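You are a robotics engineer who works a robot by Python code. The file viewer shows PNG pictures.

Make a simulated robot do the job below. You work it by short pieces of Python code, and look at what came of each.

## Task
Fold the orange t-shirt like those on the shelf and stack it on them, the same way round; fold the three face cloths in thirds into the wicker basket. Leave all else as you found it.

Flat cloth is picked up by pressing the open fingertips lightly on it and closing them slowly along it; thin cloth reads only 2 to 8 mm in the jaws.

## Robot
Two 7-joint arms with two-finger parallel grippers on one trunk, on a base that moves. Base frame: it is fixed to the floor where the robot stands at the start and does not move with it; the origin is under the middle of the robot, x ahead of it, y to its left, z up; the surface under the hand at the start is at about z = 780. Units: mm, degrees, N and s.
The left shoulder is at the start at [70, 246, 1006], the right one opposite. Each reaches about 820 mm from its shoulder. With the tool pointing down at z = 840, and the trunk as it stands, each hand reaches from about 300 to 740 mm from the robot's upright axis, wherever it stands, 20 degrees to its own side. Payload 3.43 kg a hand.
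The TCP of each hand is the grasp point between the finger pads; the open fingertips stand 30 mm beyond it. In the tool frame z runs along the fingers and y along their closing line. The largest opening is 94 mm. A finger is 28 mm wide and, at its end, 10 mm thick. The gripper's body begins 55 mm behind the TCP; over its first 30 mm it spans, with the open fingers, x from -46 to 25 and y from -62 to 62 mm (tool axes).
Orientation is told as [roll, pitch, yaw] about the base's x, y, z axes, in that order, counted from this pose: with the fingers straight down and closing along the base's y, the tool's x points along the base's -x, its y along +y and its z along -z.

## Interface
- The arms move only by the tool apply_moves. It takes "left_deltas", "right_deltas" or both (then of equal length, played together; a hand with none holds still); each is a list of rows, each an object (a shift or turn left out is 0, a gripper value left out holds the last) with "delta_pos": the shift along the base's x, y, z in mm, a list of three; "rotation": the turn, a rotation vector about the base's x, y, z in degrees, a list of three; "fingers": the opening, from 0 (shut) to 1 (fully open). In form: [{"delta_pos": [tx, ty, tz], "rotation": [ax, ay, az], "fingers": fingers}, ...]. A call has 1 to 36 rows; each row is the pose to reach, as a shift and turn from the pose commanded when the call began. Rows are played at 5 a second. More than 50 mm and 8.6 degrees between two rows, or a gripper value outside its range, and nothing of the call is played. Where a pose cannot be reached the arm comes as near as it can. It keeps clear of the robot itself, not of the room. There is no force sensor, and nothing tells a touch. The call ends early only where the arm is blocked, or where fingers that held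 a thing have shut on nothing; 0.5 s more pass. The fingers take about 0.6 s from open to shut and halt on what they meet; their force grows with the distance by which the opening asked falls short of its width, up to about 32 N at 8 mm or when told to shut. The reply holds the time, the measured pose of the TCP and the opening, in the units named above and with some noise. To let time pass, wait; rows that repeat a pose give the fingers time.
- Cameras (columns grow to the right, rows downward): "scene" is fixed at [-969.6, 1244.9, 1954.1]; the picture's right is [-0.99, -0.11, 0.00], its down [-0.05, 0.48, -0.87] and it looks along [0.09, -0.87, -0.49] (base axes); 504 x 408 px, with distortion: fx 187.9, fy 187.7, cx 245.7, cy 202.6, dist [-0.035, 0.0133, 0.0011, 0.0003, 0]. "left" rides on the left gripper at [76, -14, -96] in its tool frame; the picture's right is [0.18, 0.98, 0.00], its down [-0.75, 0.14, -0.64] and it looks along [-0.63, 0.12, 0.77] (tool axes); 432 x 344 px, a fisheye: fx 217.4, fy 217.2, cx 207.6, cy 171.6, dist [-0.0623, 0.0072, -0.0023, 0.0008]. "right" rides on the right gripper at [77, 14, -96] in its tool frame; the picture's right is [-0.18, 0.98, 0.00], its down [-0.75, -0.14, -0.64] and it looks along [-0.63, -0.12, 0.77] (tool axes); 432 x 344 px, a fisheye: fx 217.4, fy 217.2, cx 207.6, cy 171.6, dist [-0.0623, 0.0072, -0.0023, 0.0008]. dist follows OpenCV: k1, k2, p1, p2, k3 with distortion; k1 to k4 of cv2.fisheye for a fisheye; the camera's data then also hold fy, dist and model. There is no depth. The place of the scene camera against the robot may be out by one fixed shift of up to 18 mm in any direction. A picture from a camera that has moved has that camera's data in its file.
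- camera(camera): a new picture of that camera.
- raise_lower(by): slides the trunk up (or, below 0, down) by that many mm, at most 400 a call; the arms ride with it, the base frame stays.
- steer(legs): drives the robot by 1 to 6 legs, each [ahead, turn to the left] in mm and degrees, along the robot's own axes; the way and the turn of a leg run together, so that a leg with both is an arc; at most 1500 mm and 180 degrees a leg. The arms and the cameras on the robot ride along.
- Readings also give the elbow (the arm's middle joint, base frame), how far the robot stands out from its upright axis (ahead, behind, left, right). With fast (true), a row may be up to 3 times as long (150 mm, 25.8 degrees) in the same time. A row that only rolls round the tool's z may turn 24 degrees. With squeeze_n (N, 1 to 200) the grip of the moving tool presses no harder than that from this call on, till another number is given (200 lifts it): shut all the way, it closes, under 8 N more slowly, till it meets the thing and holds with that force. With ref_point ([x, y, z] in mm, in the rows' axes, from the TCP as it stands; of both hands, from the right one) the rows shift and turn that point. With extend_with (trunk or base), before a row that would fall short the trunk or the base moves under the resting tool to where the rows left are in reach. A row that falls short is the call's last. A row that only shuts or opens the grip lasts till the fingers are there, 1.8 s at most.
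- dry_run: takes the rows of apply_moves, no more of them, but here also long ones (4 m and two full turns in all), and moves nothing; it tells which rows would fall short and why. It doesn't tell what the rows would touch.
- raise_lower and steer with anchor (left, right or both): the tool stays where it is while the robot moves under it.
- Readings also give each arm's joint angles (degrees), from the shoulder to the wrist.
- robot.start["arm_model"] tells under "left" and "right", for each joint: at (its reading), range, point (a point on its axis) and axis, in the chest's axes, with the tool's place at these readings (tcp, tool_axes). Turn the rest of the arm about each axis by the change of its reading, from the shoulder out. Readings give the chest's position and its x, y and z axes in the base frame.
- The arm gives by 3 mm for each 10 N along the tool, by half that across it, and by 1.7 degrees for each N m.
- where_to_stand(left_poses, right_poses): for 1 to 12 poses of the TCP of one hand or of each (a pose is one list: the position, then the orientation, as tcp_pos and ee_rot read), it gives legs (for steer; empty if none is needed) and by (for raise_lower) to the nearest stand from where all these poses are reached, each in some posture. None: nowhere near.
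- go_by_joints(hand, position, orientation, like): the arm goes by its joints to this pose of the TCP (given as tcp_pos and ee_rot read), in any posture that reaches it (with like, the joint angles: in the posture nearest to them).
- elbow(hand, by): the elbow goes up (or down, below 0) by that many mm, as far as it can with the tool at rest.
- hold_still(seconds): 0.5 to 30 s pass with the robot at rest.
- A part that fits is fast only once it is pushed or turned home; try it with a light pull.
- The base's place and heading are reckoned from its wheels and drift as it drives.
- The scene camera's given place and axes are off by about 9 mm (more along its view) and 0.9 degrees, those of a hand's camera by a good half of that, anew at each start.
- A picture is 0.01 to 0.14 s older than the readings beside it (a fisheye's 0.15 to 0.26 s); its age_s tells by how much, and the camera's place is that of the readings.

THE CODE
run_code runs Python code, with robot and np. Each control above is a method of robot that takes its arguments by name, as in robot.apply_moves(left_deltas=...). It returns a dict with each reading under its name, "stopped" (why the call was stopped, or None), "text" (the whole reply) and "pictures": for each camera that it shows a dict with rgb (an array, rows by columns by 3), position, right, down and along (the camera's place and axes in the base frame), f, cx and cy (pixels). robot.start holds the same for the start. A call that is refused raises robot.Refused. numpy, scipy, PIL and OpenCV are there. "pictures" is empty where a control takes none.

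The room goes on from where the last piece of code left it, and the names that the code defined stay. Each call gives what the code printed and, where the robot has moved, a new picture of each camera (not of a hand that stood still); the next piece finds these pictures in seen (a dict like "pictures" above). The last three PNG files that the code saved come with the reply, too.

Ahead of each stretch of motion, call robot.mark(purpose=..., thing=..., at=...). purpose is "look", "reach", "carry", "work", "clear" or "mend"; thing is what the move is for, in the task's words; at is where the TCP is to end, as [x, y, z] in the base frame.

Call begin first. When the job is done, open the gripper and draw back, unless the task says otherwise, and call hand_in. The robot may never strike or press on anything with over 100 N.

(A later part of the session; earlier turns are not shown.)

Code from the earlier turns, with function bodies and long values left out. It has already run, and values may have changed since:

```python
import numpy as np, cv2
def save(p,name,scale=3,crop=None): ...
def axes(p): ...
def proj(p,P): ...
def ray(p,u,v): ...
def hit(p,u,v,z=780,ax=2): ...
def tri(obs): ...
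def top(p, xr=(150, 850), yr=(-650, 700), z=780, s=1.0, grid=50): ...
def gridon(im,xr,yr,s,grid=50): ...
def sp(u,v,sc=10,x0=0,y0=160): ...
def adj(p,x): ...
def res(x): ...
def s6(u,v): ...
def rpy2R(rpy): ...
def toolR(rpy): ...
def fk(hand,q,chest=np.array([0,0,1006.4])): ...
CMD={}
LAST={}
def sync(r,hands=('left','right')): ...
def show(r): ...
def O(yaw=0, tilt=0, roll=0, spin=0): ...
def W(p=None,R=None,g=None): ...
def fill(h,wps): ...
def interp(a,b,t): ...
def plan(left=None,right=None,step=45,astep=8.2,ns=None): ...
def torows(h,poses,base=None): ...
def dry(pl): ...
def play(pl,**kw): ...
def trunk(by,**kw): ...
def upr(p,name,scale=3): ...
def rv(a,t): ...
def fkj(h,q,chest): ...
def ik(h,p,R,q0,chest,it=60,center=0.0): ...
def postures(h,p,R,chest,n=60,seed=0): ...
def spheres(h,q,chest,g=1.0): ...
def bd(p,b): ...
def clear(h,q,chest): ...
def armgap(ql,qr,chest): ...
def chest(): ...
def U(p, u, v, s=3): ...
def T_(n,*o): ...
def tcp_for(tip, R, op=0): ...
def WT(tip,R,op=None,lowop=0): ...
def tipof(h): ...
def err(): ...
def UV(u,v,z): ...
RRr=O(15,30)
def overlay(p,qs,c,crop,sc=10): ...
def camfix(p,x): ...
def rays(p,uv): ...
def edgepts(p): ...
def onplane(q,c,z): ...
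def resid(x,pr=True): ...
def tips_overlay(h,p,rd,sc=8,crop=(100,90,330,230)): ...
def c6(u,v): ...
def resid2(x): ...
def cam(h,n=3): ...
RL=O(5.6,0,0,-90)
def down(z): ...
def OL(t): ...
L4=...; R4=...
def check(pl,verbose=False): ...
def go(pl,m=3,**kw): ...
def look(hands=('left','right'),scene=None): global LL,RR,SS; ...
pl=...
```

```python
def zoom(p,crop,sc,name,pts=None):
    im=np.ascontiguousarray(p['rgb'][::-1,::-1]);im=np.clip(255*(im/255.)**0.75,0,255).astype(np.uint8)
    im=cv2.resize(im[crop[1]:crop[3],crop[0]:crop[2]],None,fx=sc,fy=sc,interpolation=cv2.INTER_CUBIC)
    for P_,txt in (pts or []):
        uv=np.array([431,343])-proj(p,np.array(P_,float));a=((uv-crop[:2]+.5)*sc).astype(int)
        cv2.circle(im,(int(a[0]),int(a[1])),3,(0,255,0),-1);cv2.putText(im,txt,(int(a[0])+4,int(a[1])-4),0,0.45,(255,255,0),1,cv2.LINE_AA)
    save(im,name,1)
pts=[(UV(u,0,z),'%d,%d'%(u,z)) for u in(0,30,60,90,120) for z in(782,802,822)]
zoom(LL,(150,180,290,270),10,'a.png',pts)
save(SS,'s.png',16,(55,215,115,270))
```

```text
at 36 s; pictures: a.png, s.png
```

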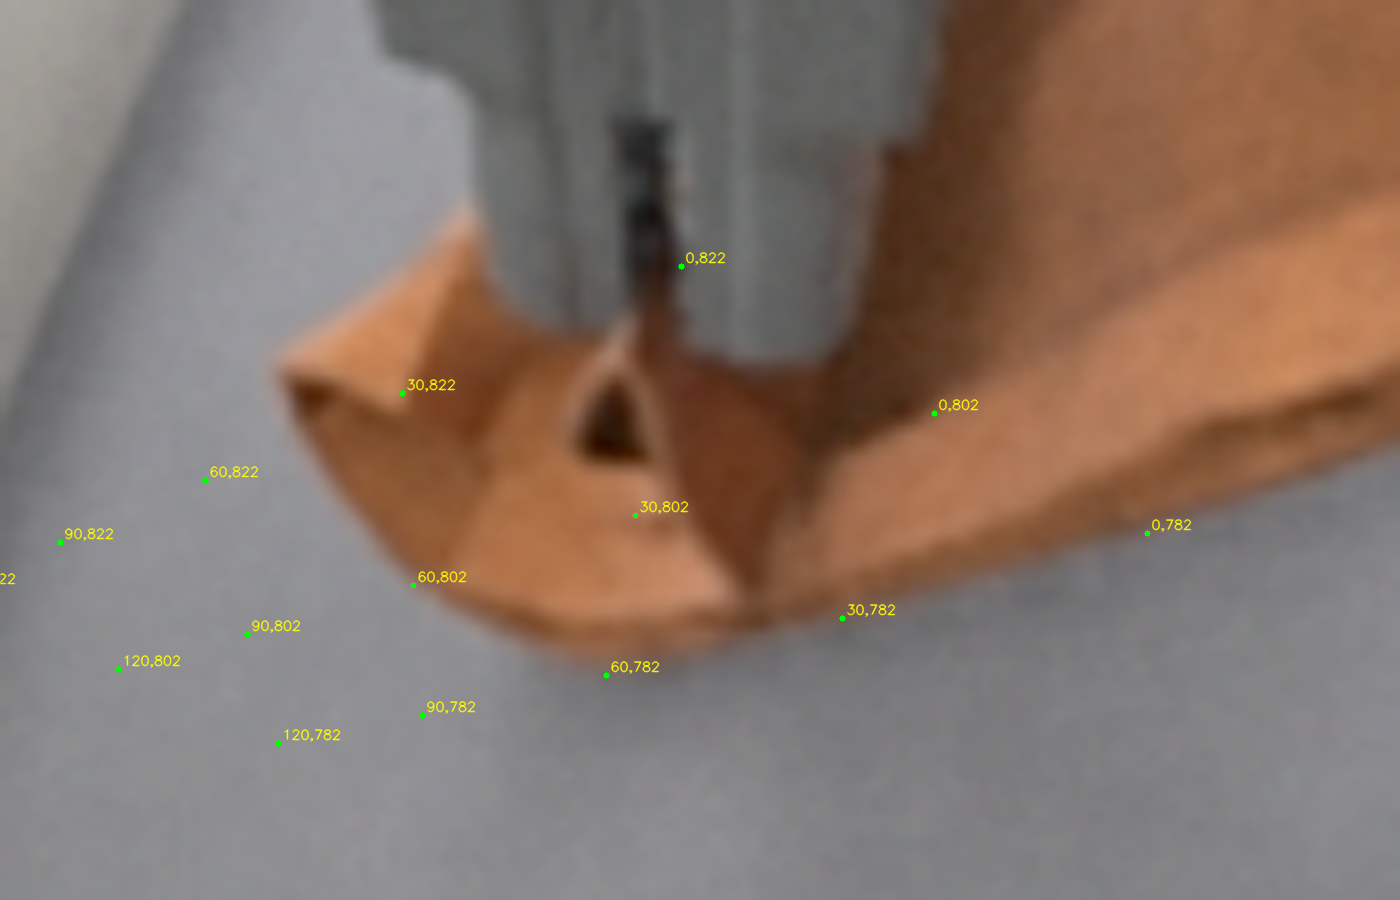

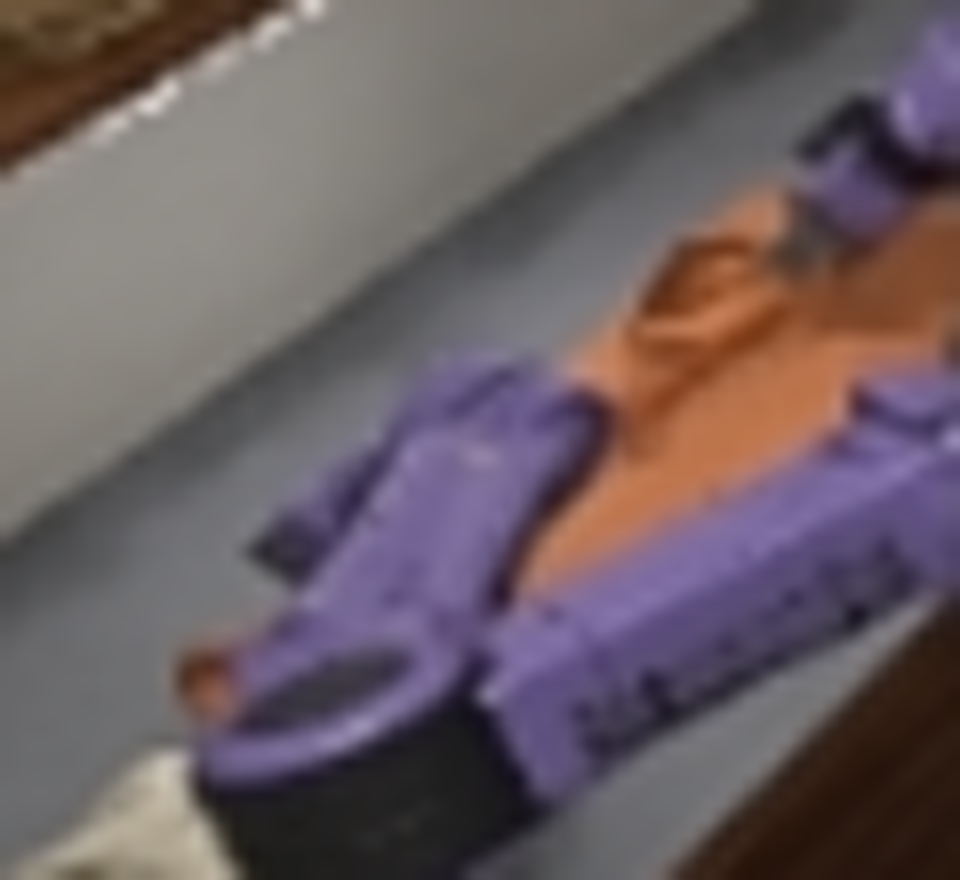

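```python
robot.mark(purpose='clear',thing='orange t-shirt, far side folded',at=[430,-25,930])
zl=toolR(LAST['left_ee_rot'])[:,2];zr=toolR(LAST['right_ee_rot'])[:,2]
pl=plan(left=[W(CMD['left']['p']+[0,0,4],g=22/94),W(CMD['left']['p']-28*zl+[0,0,10],OL(44),26/94),W((455,290,880),OL(20),38/94),W((430,290,930),OL(0))],
        right=[W(g=30/94),W(CMD['right']['p']-25*zr+[0,0,10],O(6,45),36/94),W((440,-25,900),O(6,22),40/94),W((415,-20,940),O(6,2))],ns=[2,2,0,0])
go(pl);look(scene=(30,205,130,290))
save(np.vstack([top(LL,(270,750),(-200,420),790,1.6),top(RR,(270,750),(-200,420),790,1.6)]),'b.png',1)
```

```text
left min clear (37, 'body', 'table', 0) end q [ 131.   68.   66.  115.  -30. -120.    2.] elbow [ 178.  505. 1068.]
right min clear (41, 'cam', 'table', 0) end q [132.  22.  70. 105. -26. -95.  95.] elbow [ 283. -330. 1170.]
arm gap (183, 'wrist', 'body', 0)
dry 10 rows: every row is in reach
t 39.8 stopped None chest [0.1, 0.1, 990.5] base [-0.6, -2.3, 0.0]
  left [430.1, 289.6, 928.9] [-0.3, -0.3, -84.4] open 38.3 q [135.9, 67.4, 60.5, 115.4, -29.7, -117.2, -0.5] el [175.0, 504.0, 1078.0]
  right [415.2, -20.4, 939.3] [-0.1, -2.0, 5.8] open 40.5 q [140.5, 18.6, 61.3, 104.7, -21.0, -87.3, 87.1] el [261.0, -314.0, 1200.0]
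  ["left joints allow a turn about the tool's z of: [210.0, -200.0]", "right joints allow a turn about the tool's z of: [120.0, -320.0]"]
left meas-cmd [ 0.1 -0.4 -1.1] tip [430.  289.4 898.9] open 38.3
right meas-cmd [ 0.2 -0.4 -0.7] tip [416.2 -20.3 909.3] open 40.5
at 40 s; pictures: scene, right, left, h.png, s.png, b.png
```

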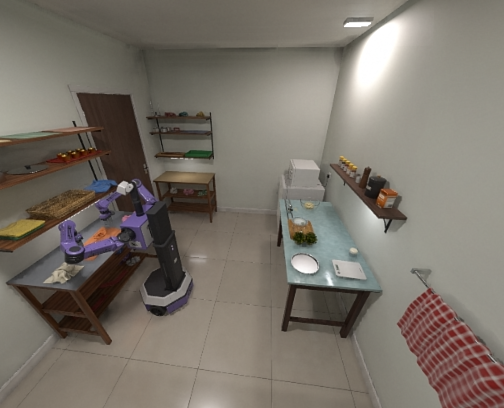

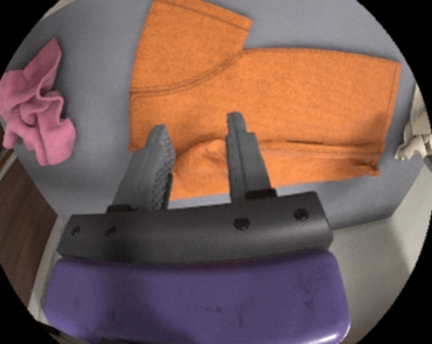

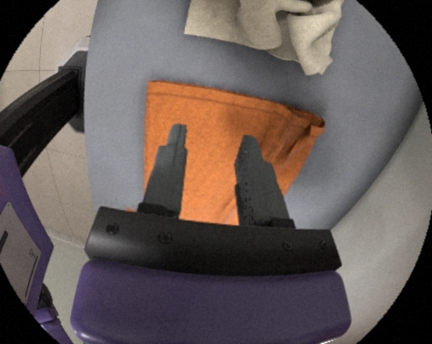

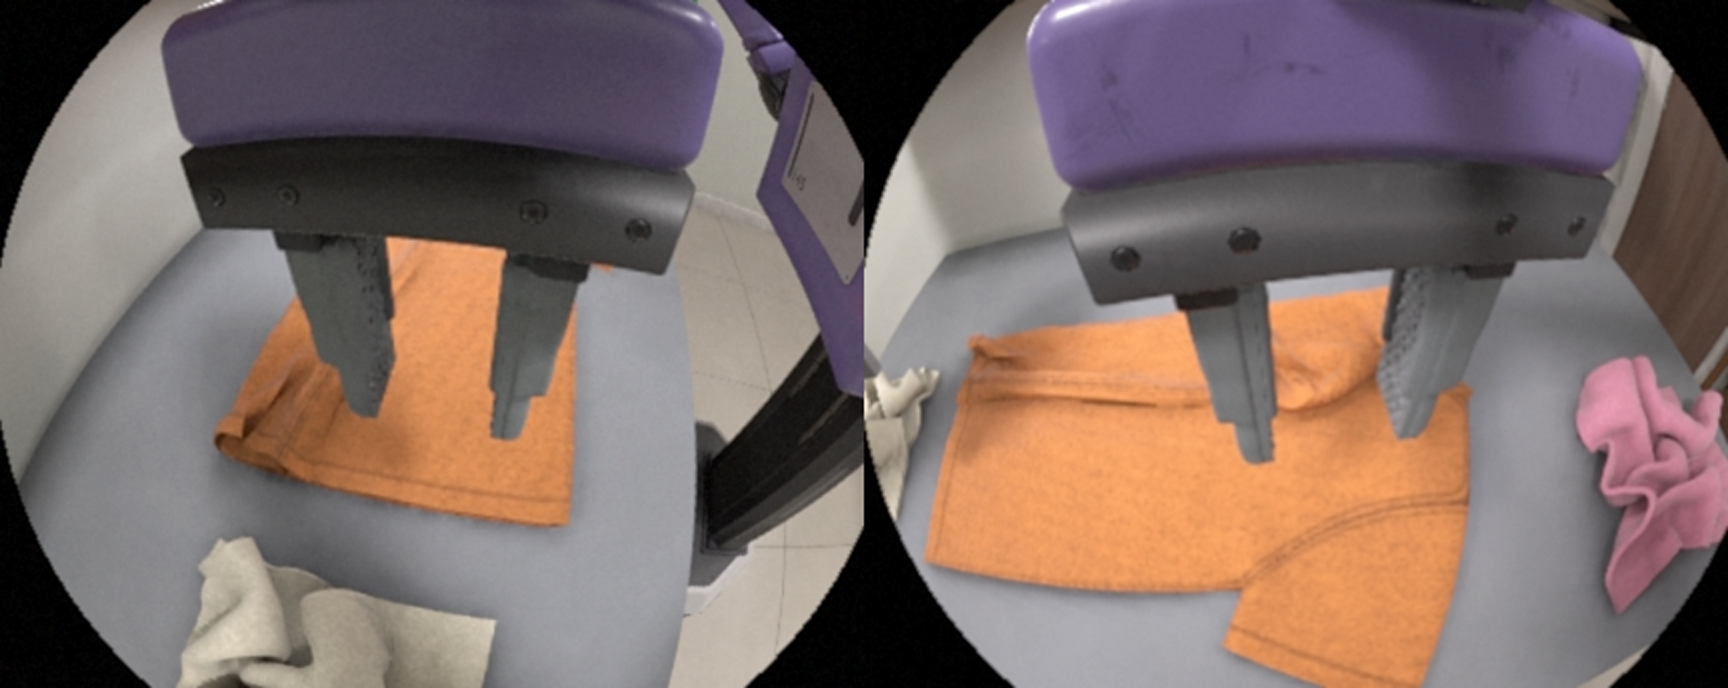

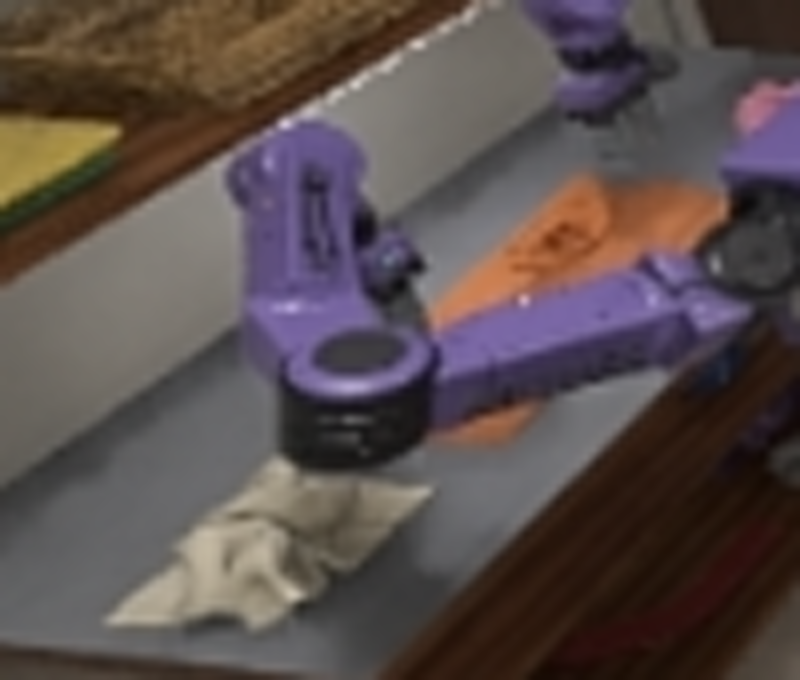

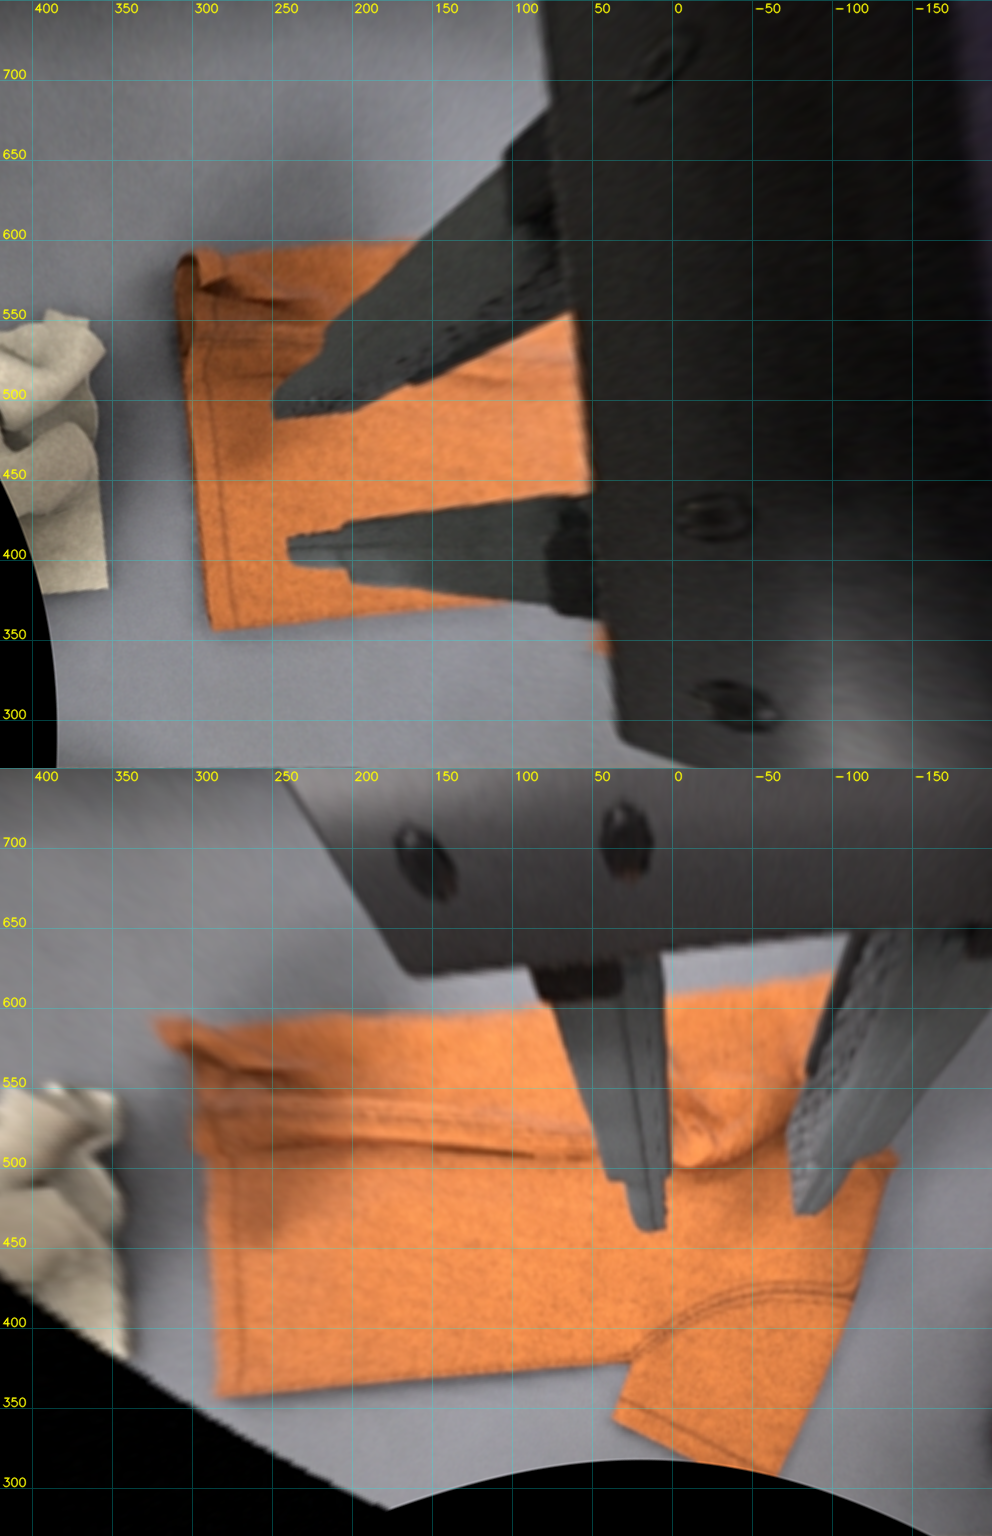

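```python
RR=cam('right',8);LL=cam('left',8)
zoom(RR,(160,130,320,235),9,'a.png')
zoom(LL,(90,160,210,260),10,'b.png')
SS=cam('scene',8);save(SS,'s.png',16,(70,210,130,260))
```

```text
at 40 s; pictures: a.png, b.png, s.png
```

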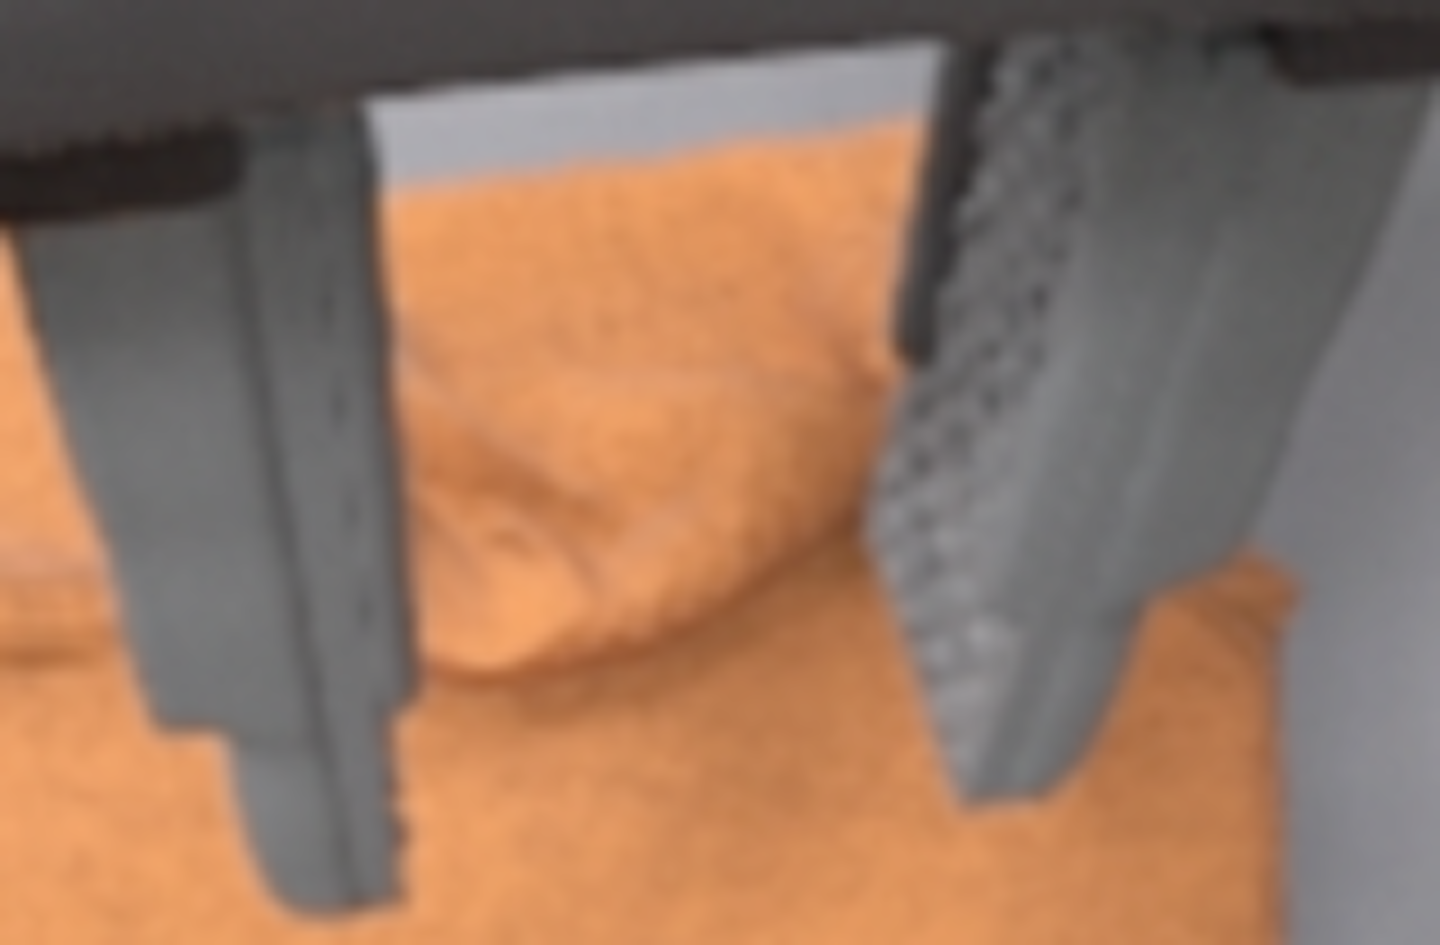

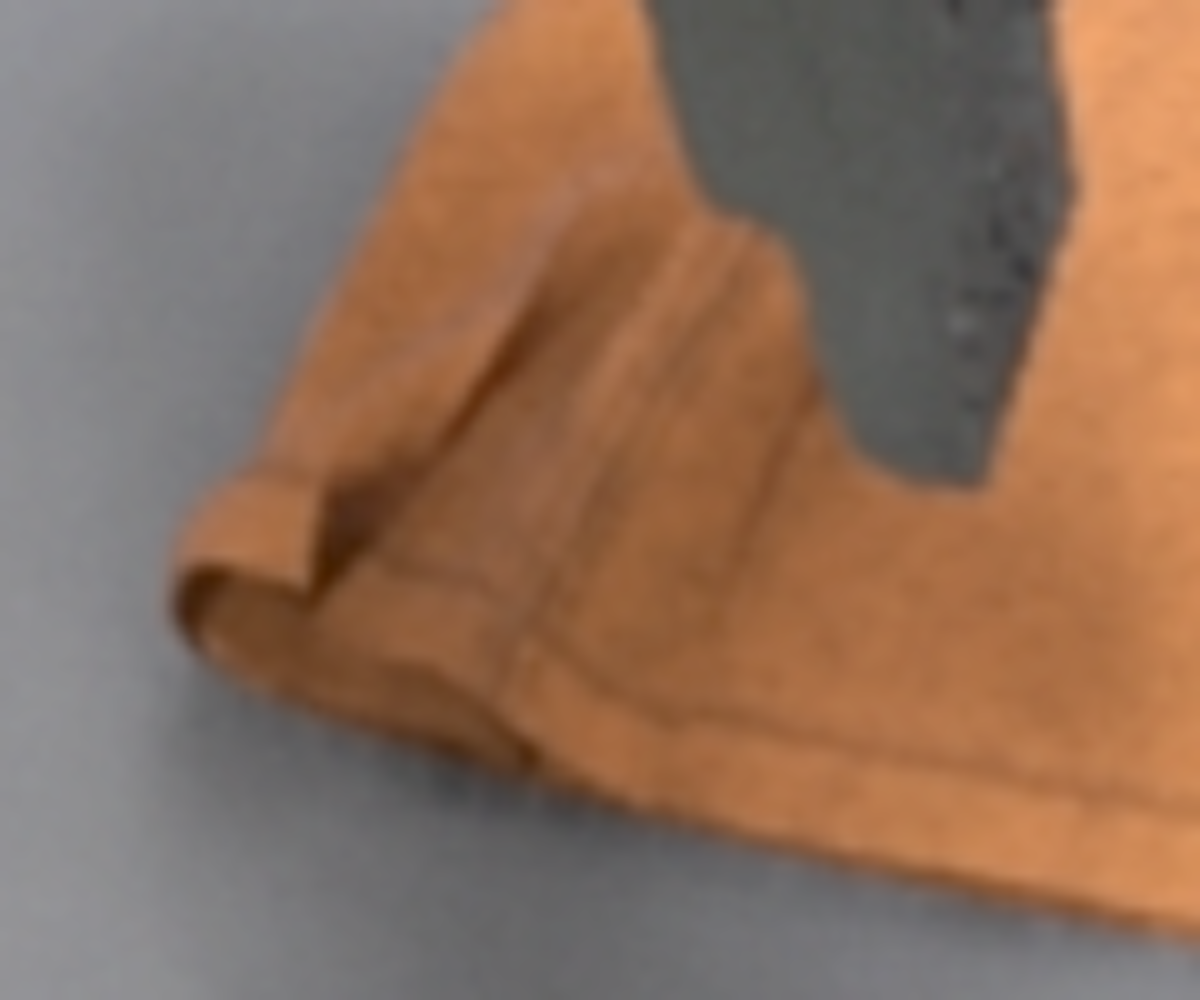

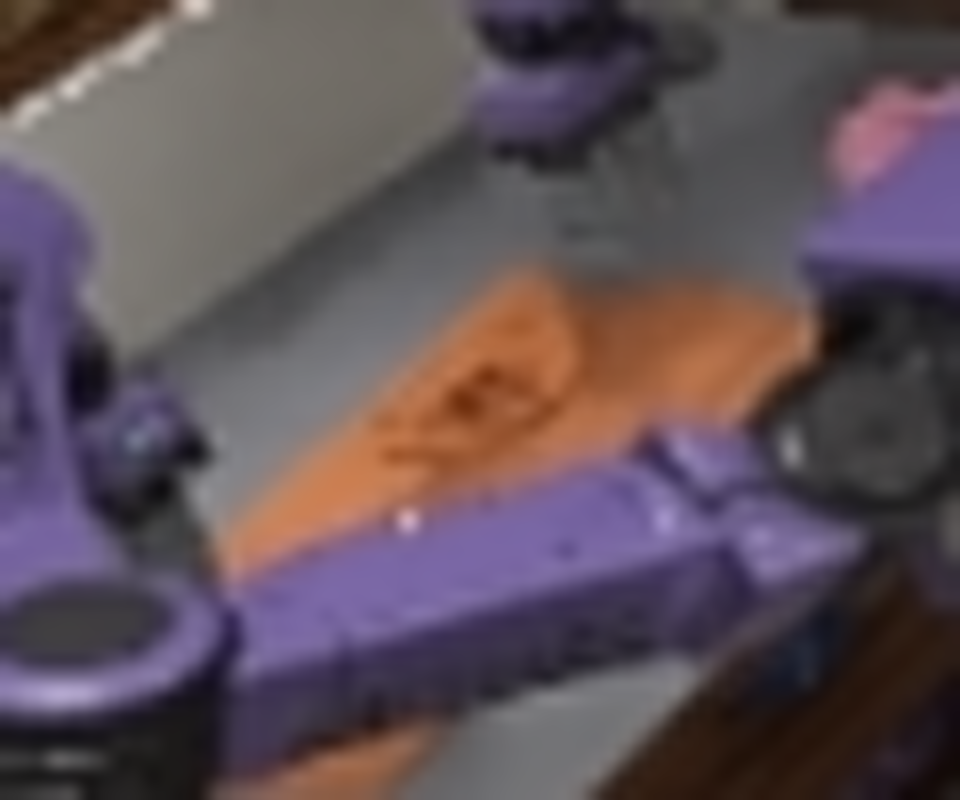

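```python
def ORt(yaw,t=0,roll=0): return O(yaw,t,roll,90)
gs=np.array([322.5,-53.]);nd=np.array([np.cos(np.radians(-25)),np.sin(np.radians(-25))])
pl=plan(left=[WT(UV(-135,24,840),OL(0)),WT(UV(-145,24,797),OL(0),38)],right=[WT(np.r_[gs+[25,5],850],ORt(-45)),WT(np.r_[gs,797],ORt(-25),38)])
robot.mark(purpose='reach',thing='orange t-shirt, near hem corner and near sleeve',at=[322,-53,811])
go(pl);look()
save(np.hstack([top(LL,(270,500),(180,400),786,3,25),top(RR,(270,500),(-160,90),786,3,25)]),'b.png',1)
```

```text
left min clear (57, 'wrist', 'shelf1', 0) end q [ 123.   76.   61.  133.  -49. -106.    4.] elbow [ 157.  521. 1030.]
right min clear (82, 'wrist', 'shelf1', 0) end q [119.  32.  71. 130. -47. -86.  51.] elbow [ 302. -375. 1109.]
arm gap (184, 'body', 'body', 2)
dry 8 rows: every row is in reach
t 42.3 stopped None chest [0.1, 0.1, 991.4] base [-0.6, -2.3, 0.0]
  left [374.9, 265.4, 825.7] [-0.3, -0.2, -84.4] open 38.3 q [125.3, 75.7, 57.9, 132.7, -49.3, -104.1, 2.7] el [157.0, 521.0, 1034.0]
  right [322.1, -53.2, 826.3] [0.0, -0.2, 65.0] open 37.5 q [123.3, 30.6, 67.3, 130.5, -46.9, -81.6, 48.8] el [296.0, -370.0, 1126.0]
  ["left joints allow a turn about the tool's z of: [180.0, -270.0]", "right joints allow a turn about the tool's z of: [190.0, -270.0]"]
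left meas-cmd [ 0.2 -0.4 -1.3] tip [374.8 265.3 795.7] open 38.3
right meas-cmd [-0.4 -0.2 -0.7] tip [322.1 -53.1 796.3] open 37.5
at 42 s; pictures: scene, right, left, h.png, b.png
```

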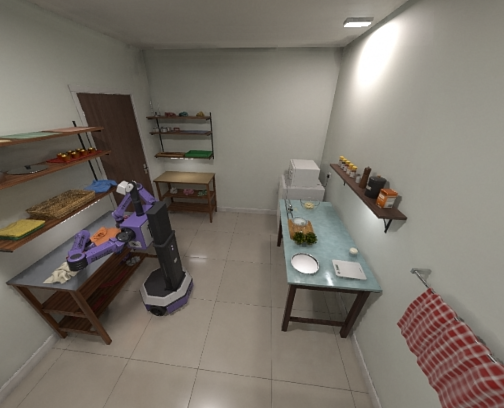

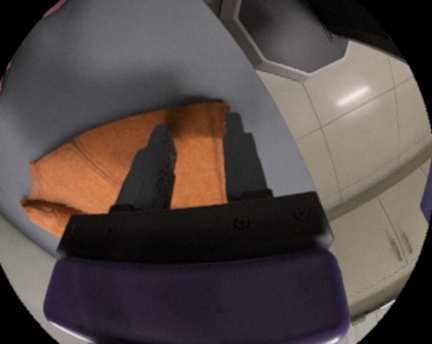

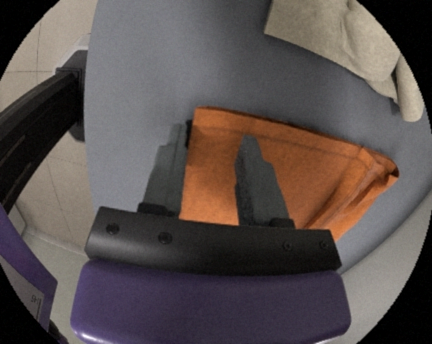

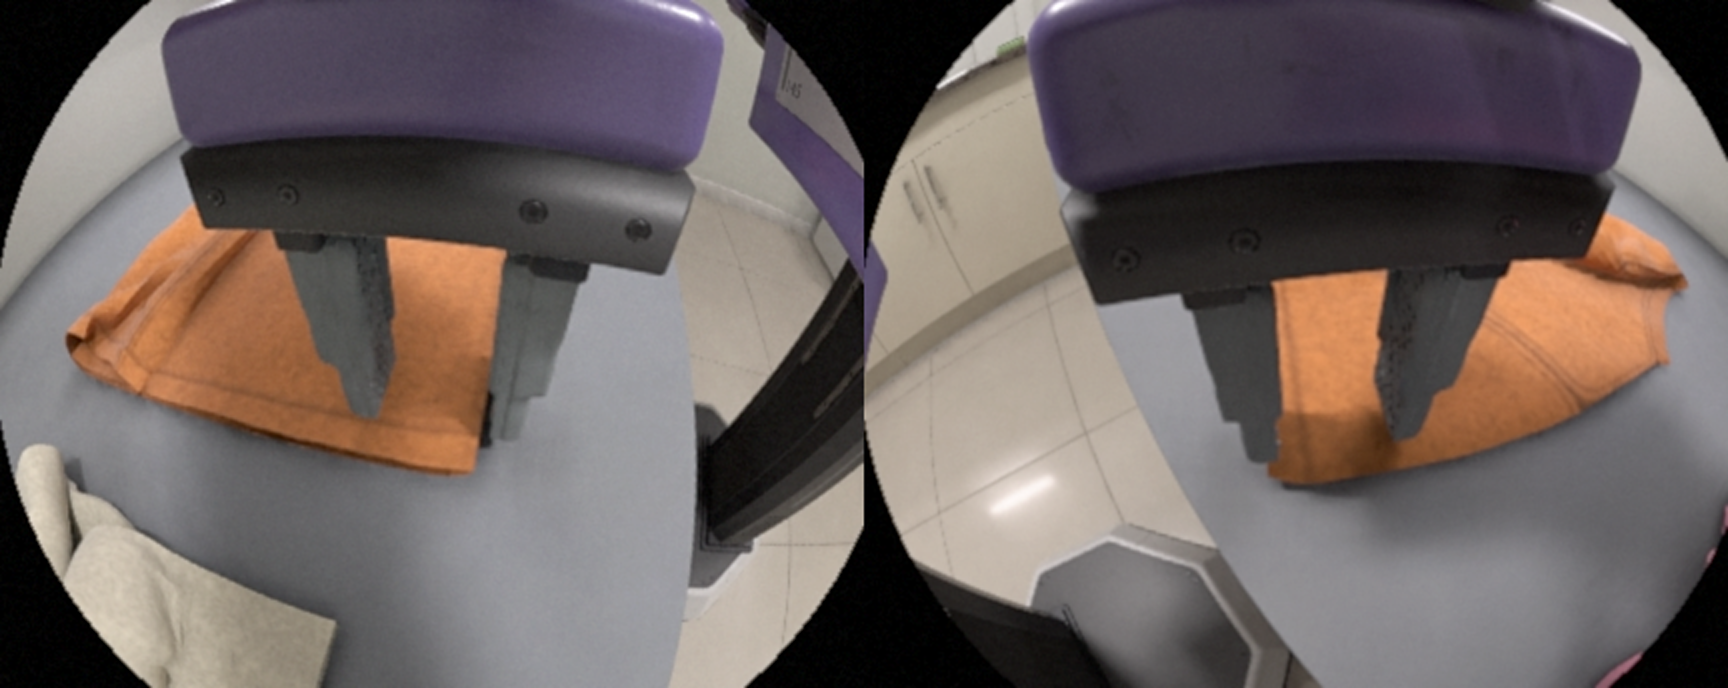

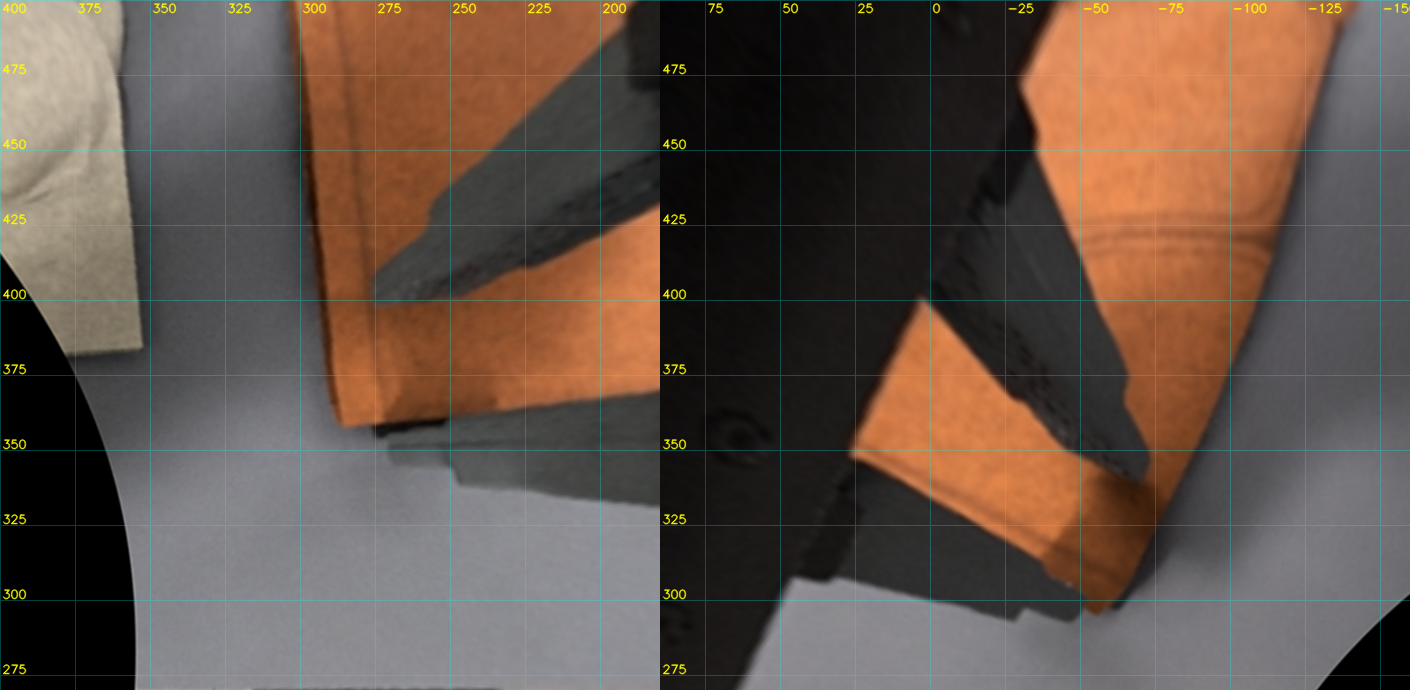

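```python
robot.mark(purpose='work',thing='orange t-shirt, pinch the near hem corner and near sleeve',at=[337,-60,810])
gs=np.array([322.,-52.])
pl=plan(left=[WT(UV(-143,22,784),OL(0),38),WT(UV(-143,22,780.3),OL(0),38),WT(UV(-127,22,780.3),OL(0),6),W(g=0)],
        right=[WT(np.r_[gs,784],ORt(-25),38),WT(np.r_[gs,780.3],ORt(-25),38),WT(np.r_[gs+16*nd,780.3],ORt(-25),6),W(g=0)],ns=[1,2,7,1])
play(pl);err();look()
zoom(LL,(150,170,290,260),6,'a.png');zoom(RR,(170,170,310,260),6,'b.png')
```

```text
t 44.8 stopped None chest [-2.1, -0.0, 990.5] base [-0.7, -2.3, 0.0]
  left [390.3, 268.9, 812.2] [-0.3, -0.2, -84.4] open 3.0 q [123.1, 73.3, 57.0, 129.1, -52.0, -100.7, -0.6] el [168.0, 517.0, 1035.0]
  right [333.5, -58.6, 812.4] [0.3, -0.3, 65.1] open 2.2 q [120.9, 31.5, 65.7, 129.0, -49.7, -81.0, 46.6] el [300.0, -374.0, 1114.0]
  ["left joints allow a turn about the tool's z of: [170.0, -270.0]", "right joints allow a turn about the tool's z of: [200.0, -270.0]"]
left meas-cmd [-2.1 -0.7  1.9] tip [390.2 268.8 782.2] open 3.0
right meas-cmd [-3.   0.2  2.1] tip [333.4 -58.4 782.4] open 2.2
at 45 s; pictures: scene, right, left, h.png, a.png, b.png
```

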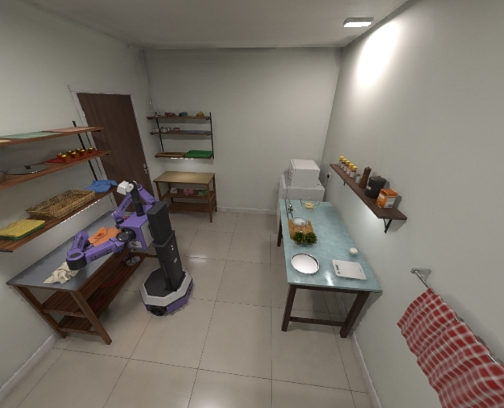

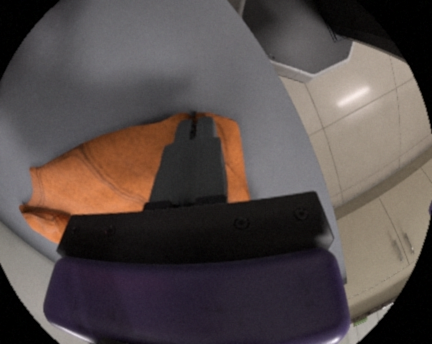

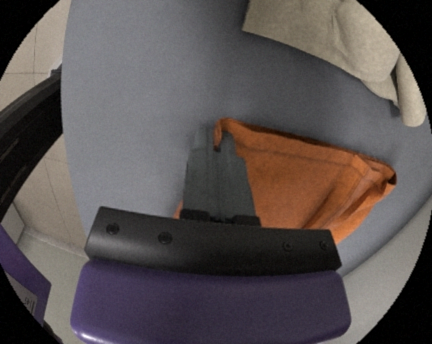

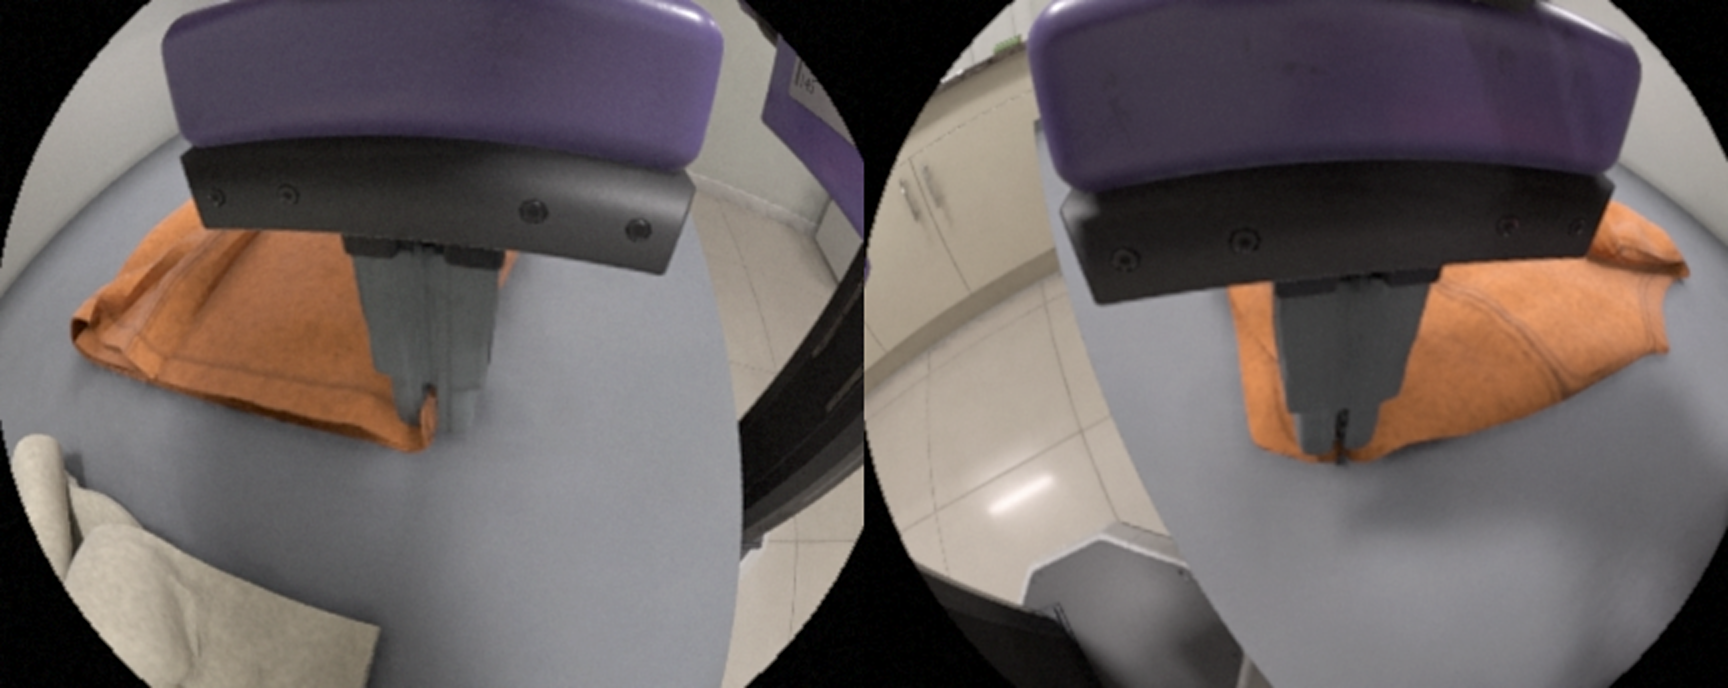

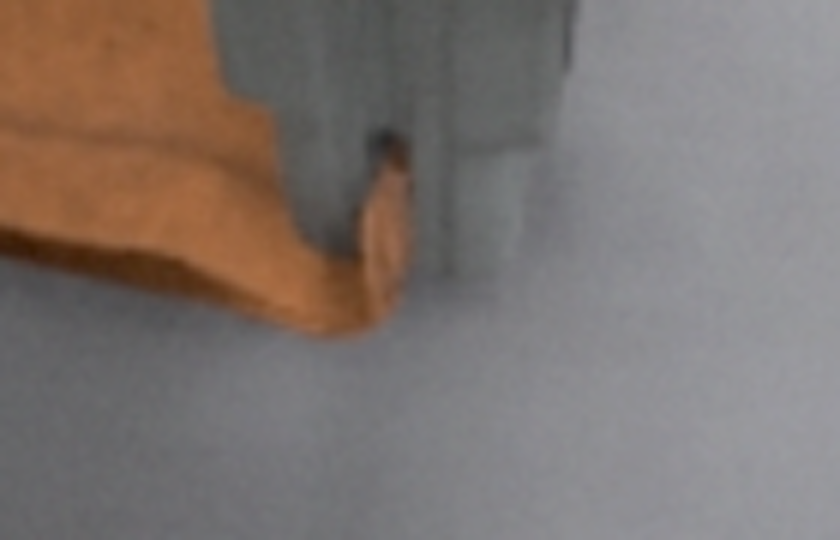

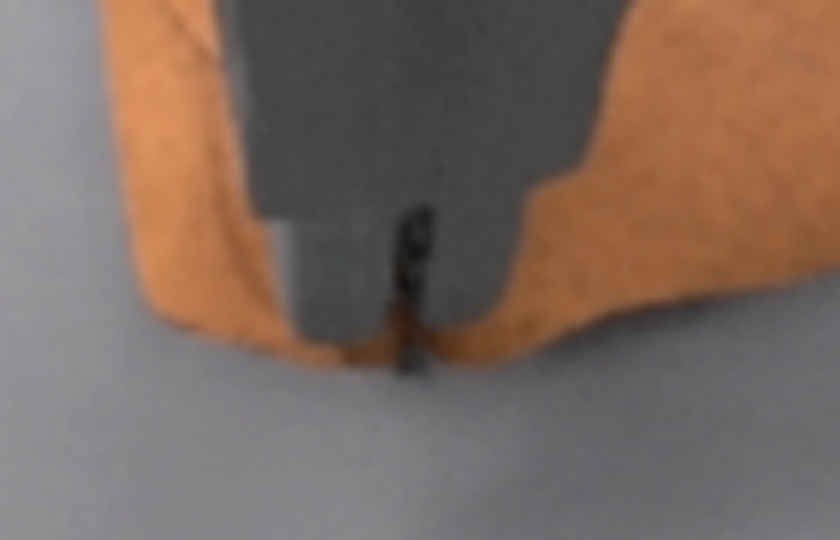

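```python
robot.mark(purpose='work',thing='orange t-shirt, fold the near side in',at=[float(x) for x in UV(25,343,835).round()])
pl=plan(left=[WT(UV(-124,22,796),OL(-6)),WT(UV(-112,21,810),OL(-14)),WT(UV(-88,20,823),OL(-26)),WT(UV(-66,21,818),OL(-36)),WT(UV(-49,22,800),OL(-45))],
        right=[WT(UV(-200,345,803),ORt(-20,2,4)),WT(UV(-165,346,836),ORt(-12,4,10)),WT(UV(-97,347,860),ORt(3,6,20)),WT(UV(-30,346,833),ORt(14,4,26)),WT(UV(25,344,808),ORt(22,-10,26))],step=28,astep=6)
go(pl);look(scene=(30,205,130,290))
```

```text
left min clear (16, 'wrist', 'shelf1', 7) end q [ 115.   27.   35.   65.   21. -138.  -16.] elbow [ 319.  363. 1081.]
right min clear (4, 'wrist', 'shelf1', 10) end q [  98.   13.   78.   50.  -15. -109.  -40.] elbow [ 355. -284. 1022.]
arm gap (216, 'body', 'body', 0)
dry 14 rows: every row is in reach
t 48.3 stopped None chest [-0.4, -0.1, 989.5] base [-0.6, -2.3, 0.0]
  left [491.2, 278.1, 828.1] [-45.0, 0.1, -84.5] open 2.7 q [111.5, 31.3, 44.6, 65.3, 18.1, -143.0, -7.8] el [318.0, 379.0, 1064.0]
  right [583.4, -47.5, 841.8] [10.9, -25.7, 107.3] open 2.2 q [96.0, 14.5, 81.7, 51.8, -17.8, -110.3, -37.7] el [356.0, -290.0, 1015.0]
  ["left joints allow a turn about the tool's z of: [190.0, -220.0]", "right joints allow a turn about the tool's z of: [240.0, -170.0]"]
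left meas-cmd [ 0.1 -1.2 -0.2] tip [470.1 276.1 806.9] open 2.7
right meas-cmd [-0.9 -1.  -0.5] tip [574.2 -37.  815.3] open 2.2
at 49 s; pictures: scene, right, left, h.png, s.png
```

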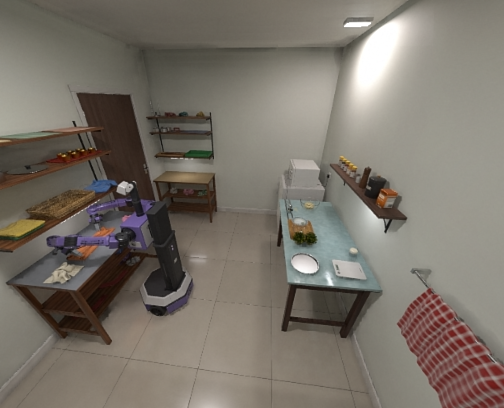

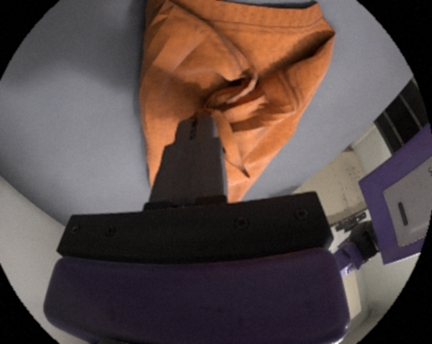

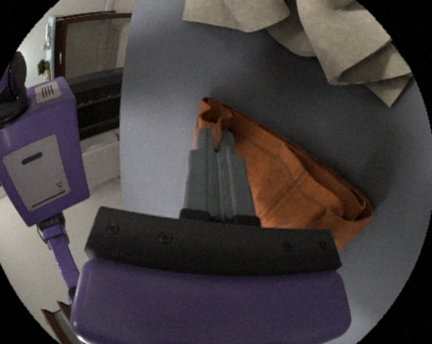

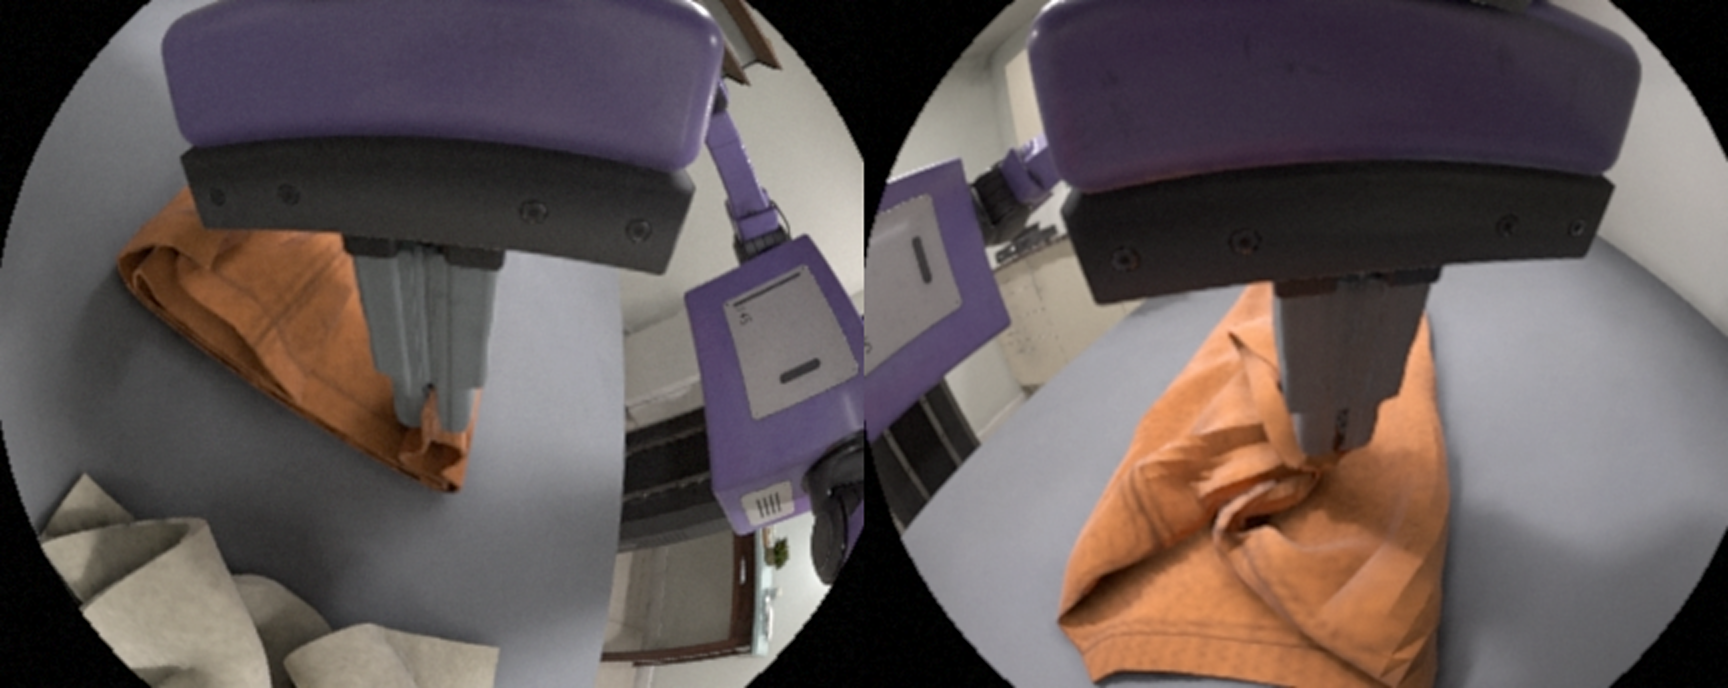

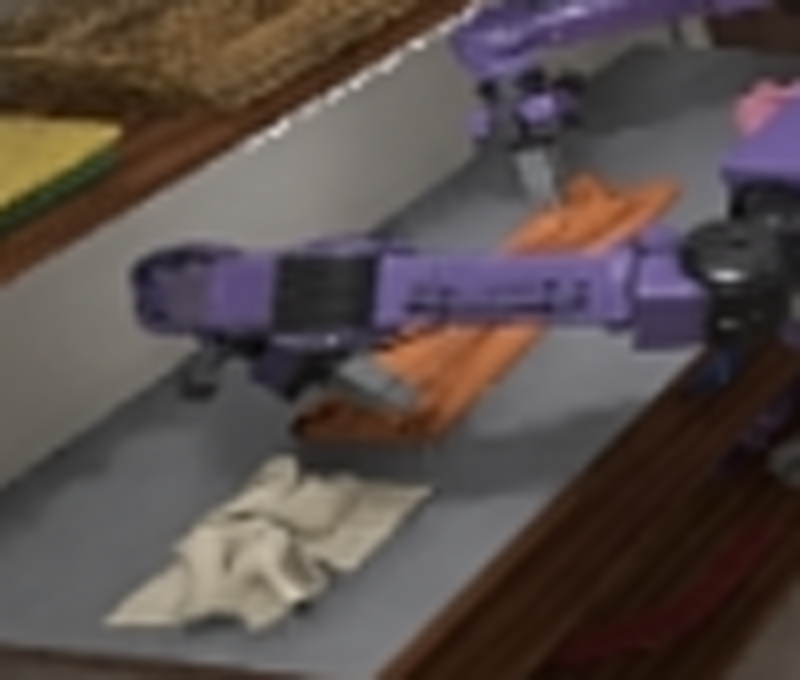

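```python
save(np.vstack([top(LL,(400,660),(-170,350),788,2.6,25),top(RR,(400,660),(-170,350),788,2.6,25)]),'b.png',1)
zoom(RR,(80,130,310,344),5,'a.png')
```

```text
at 49 s; pictures: b.png, a.png
```

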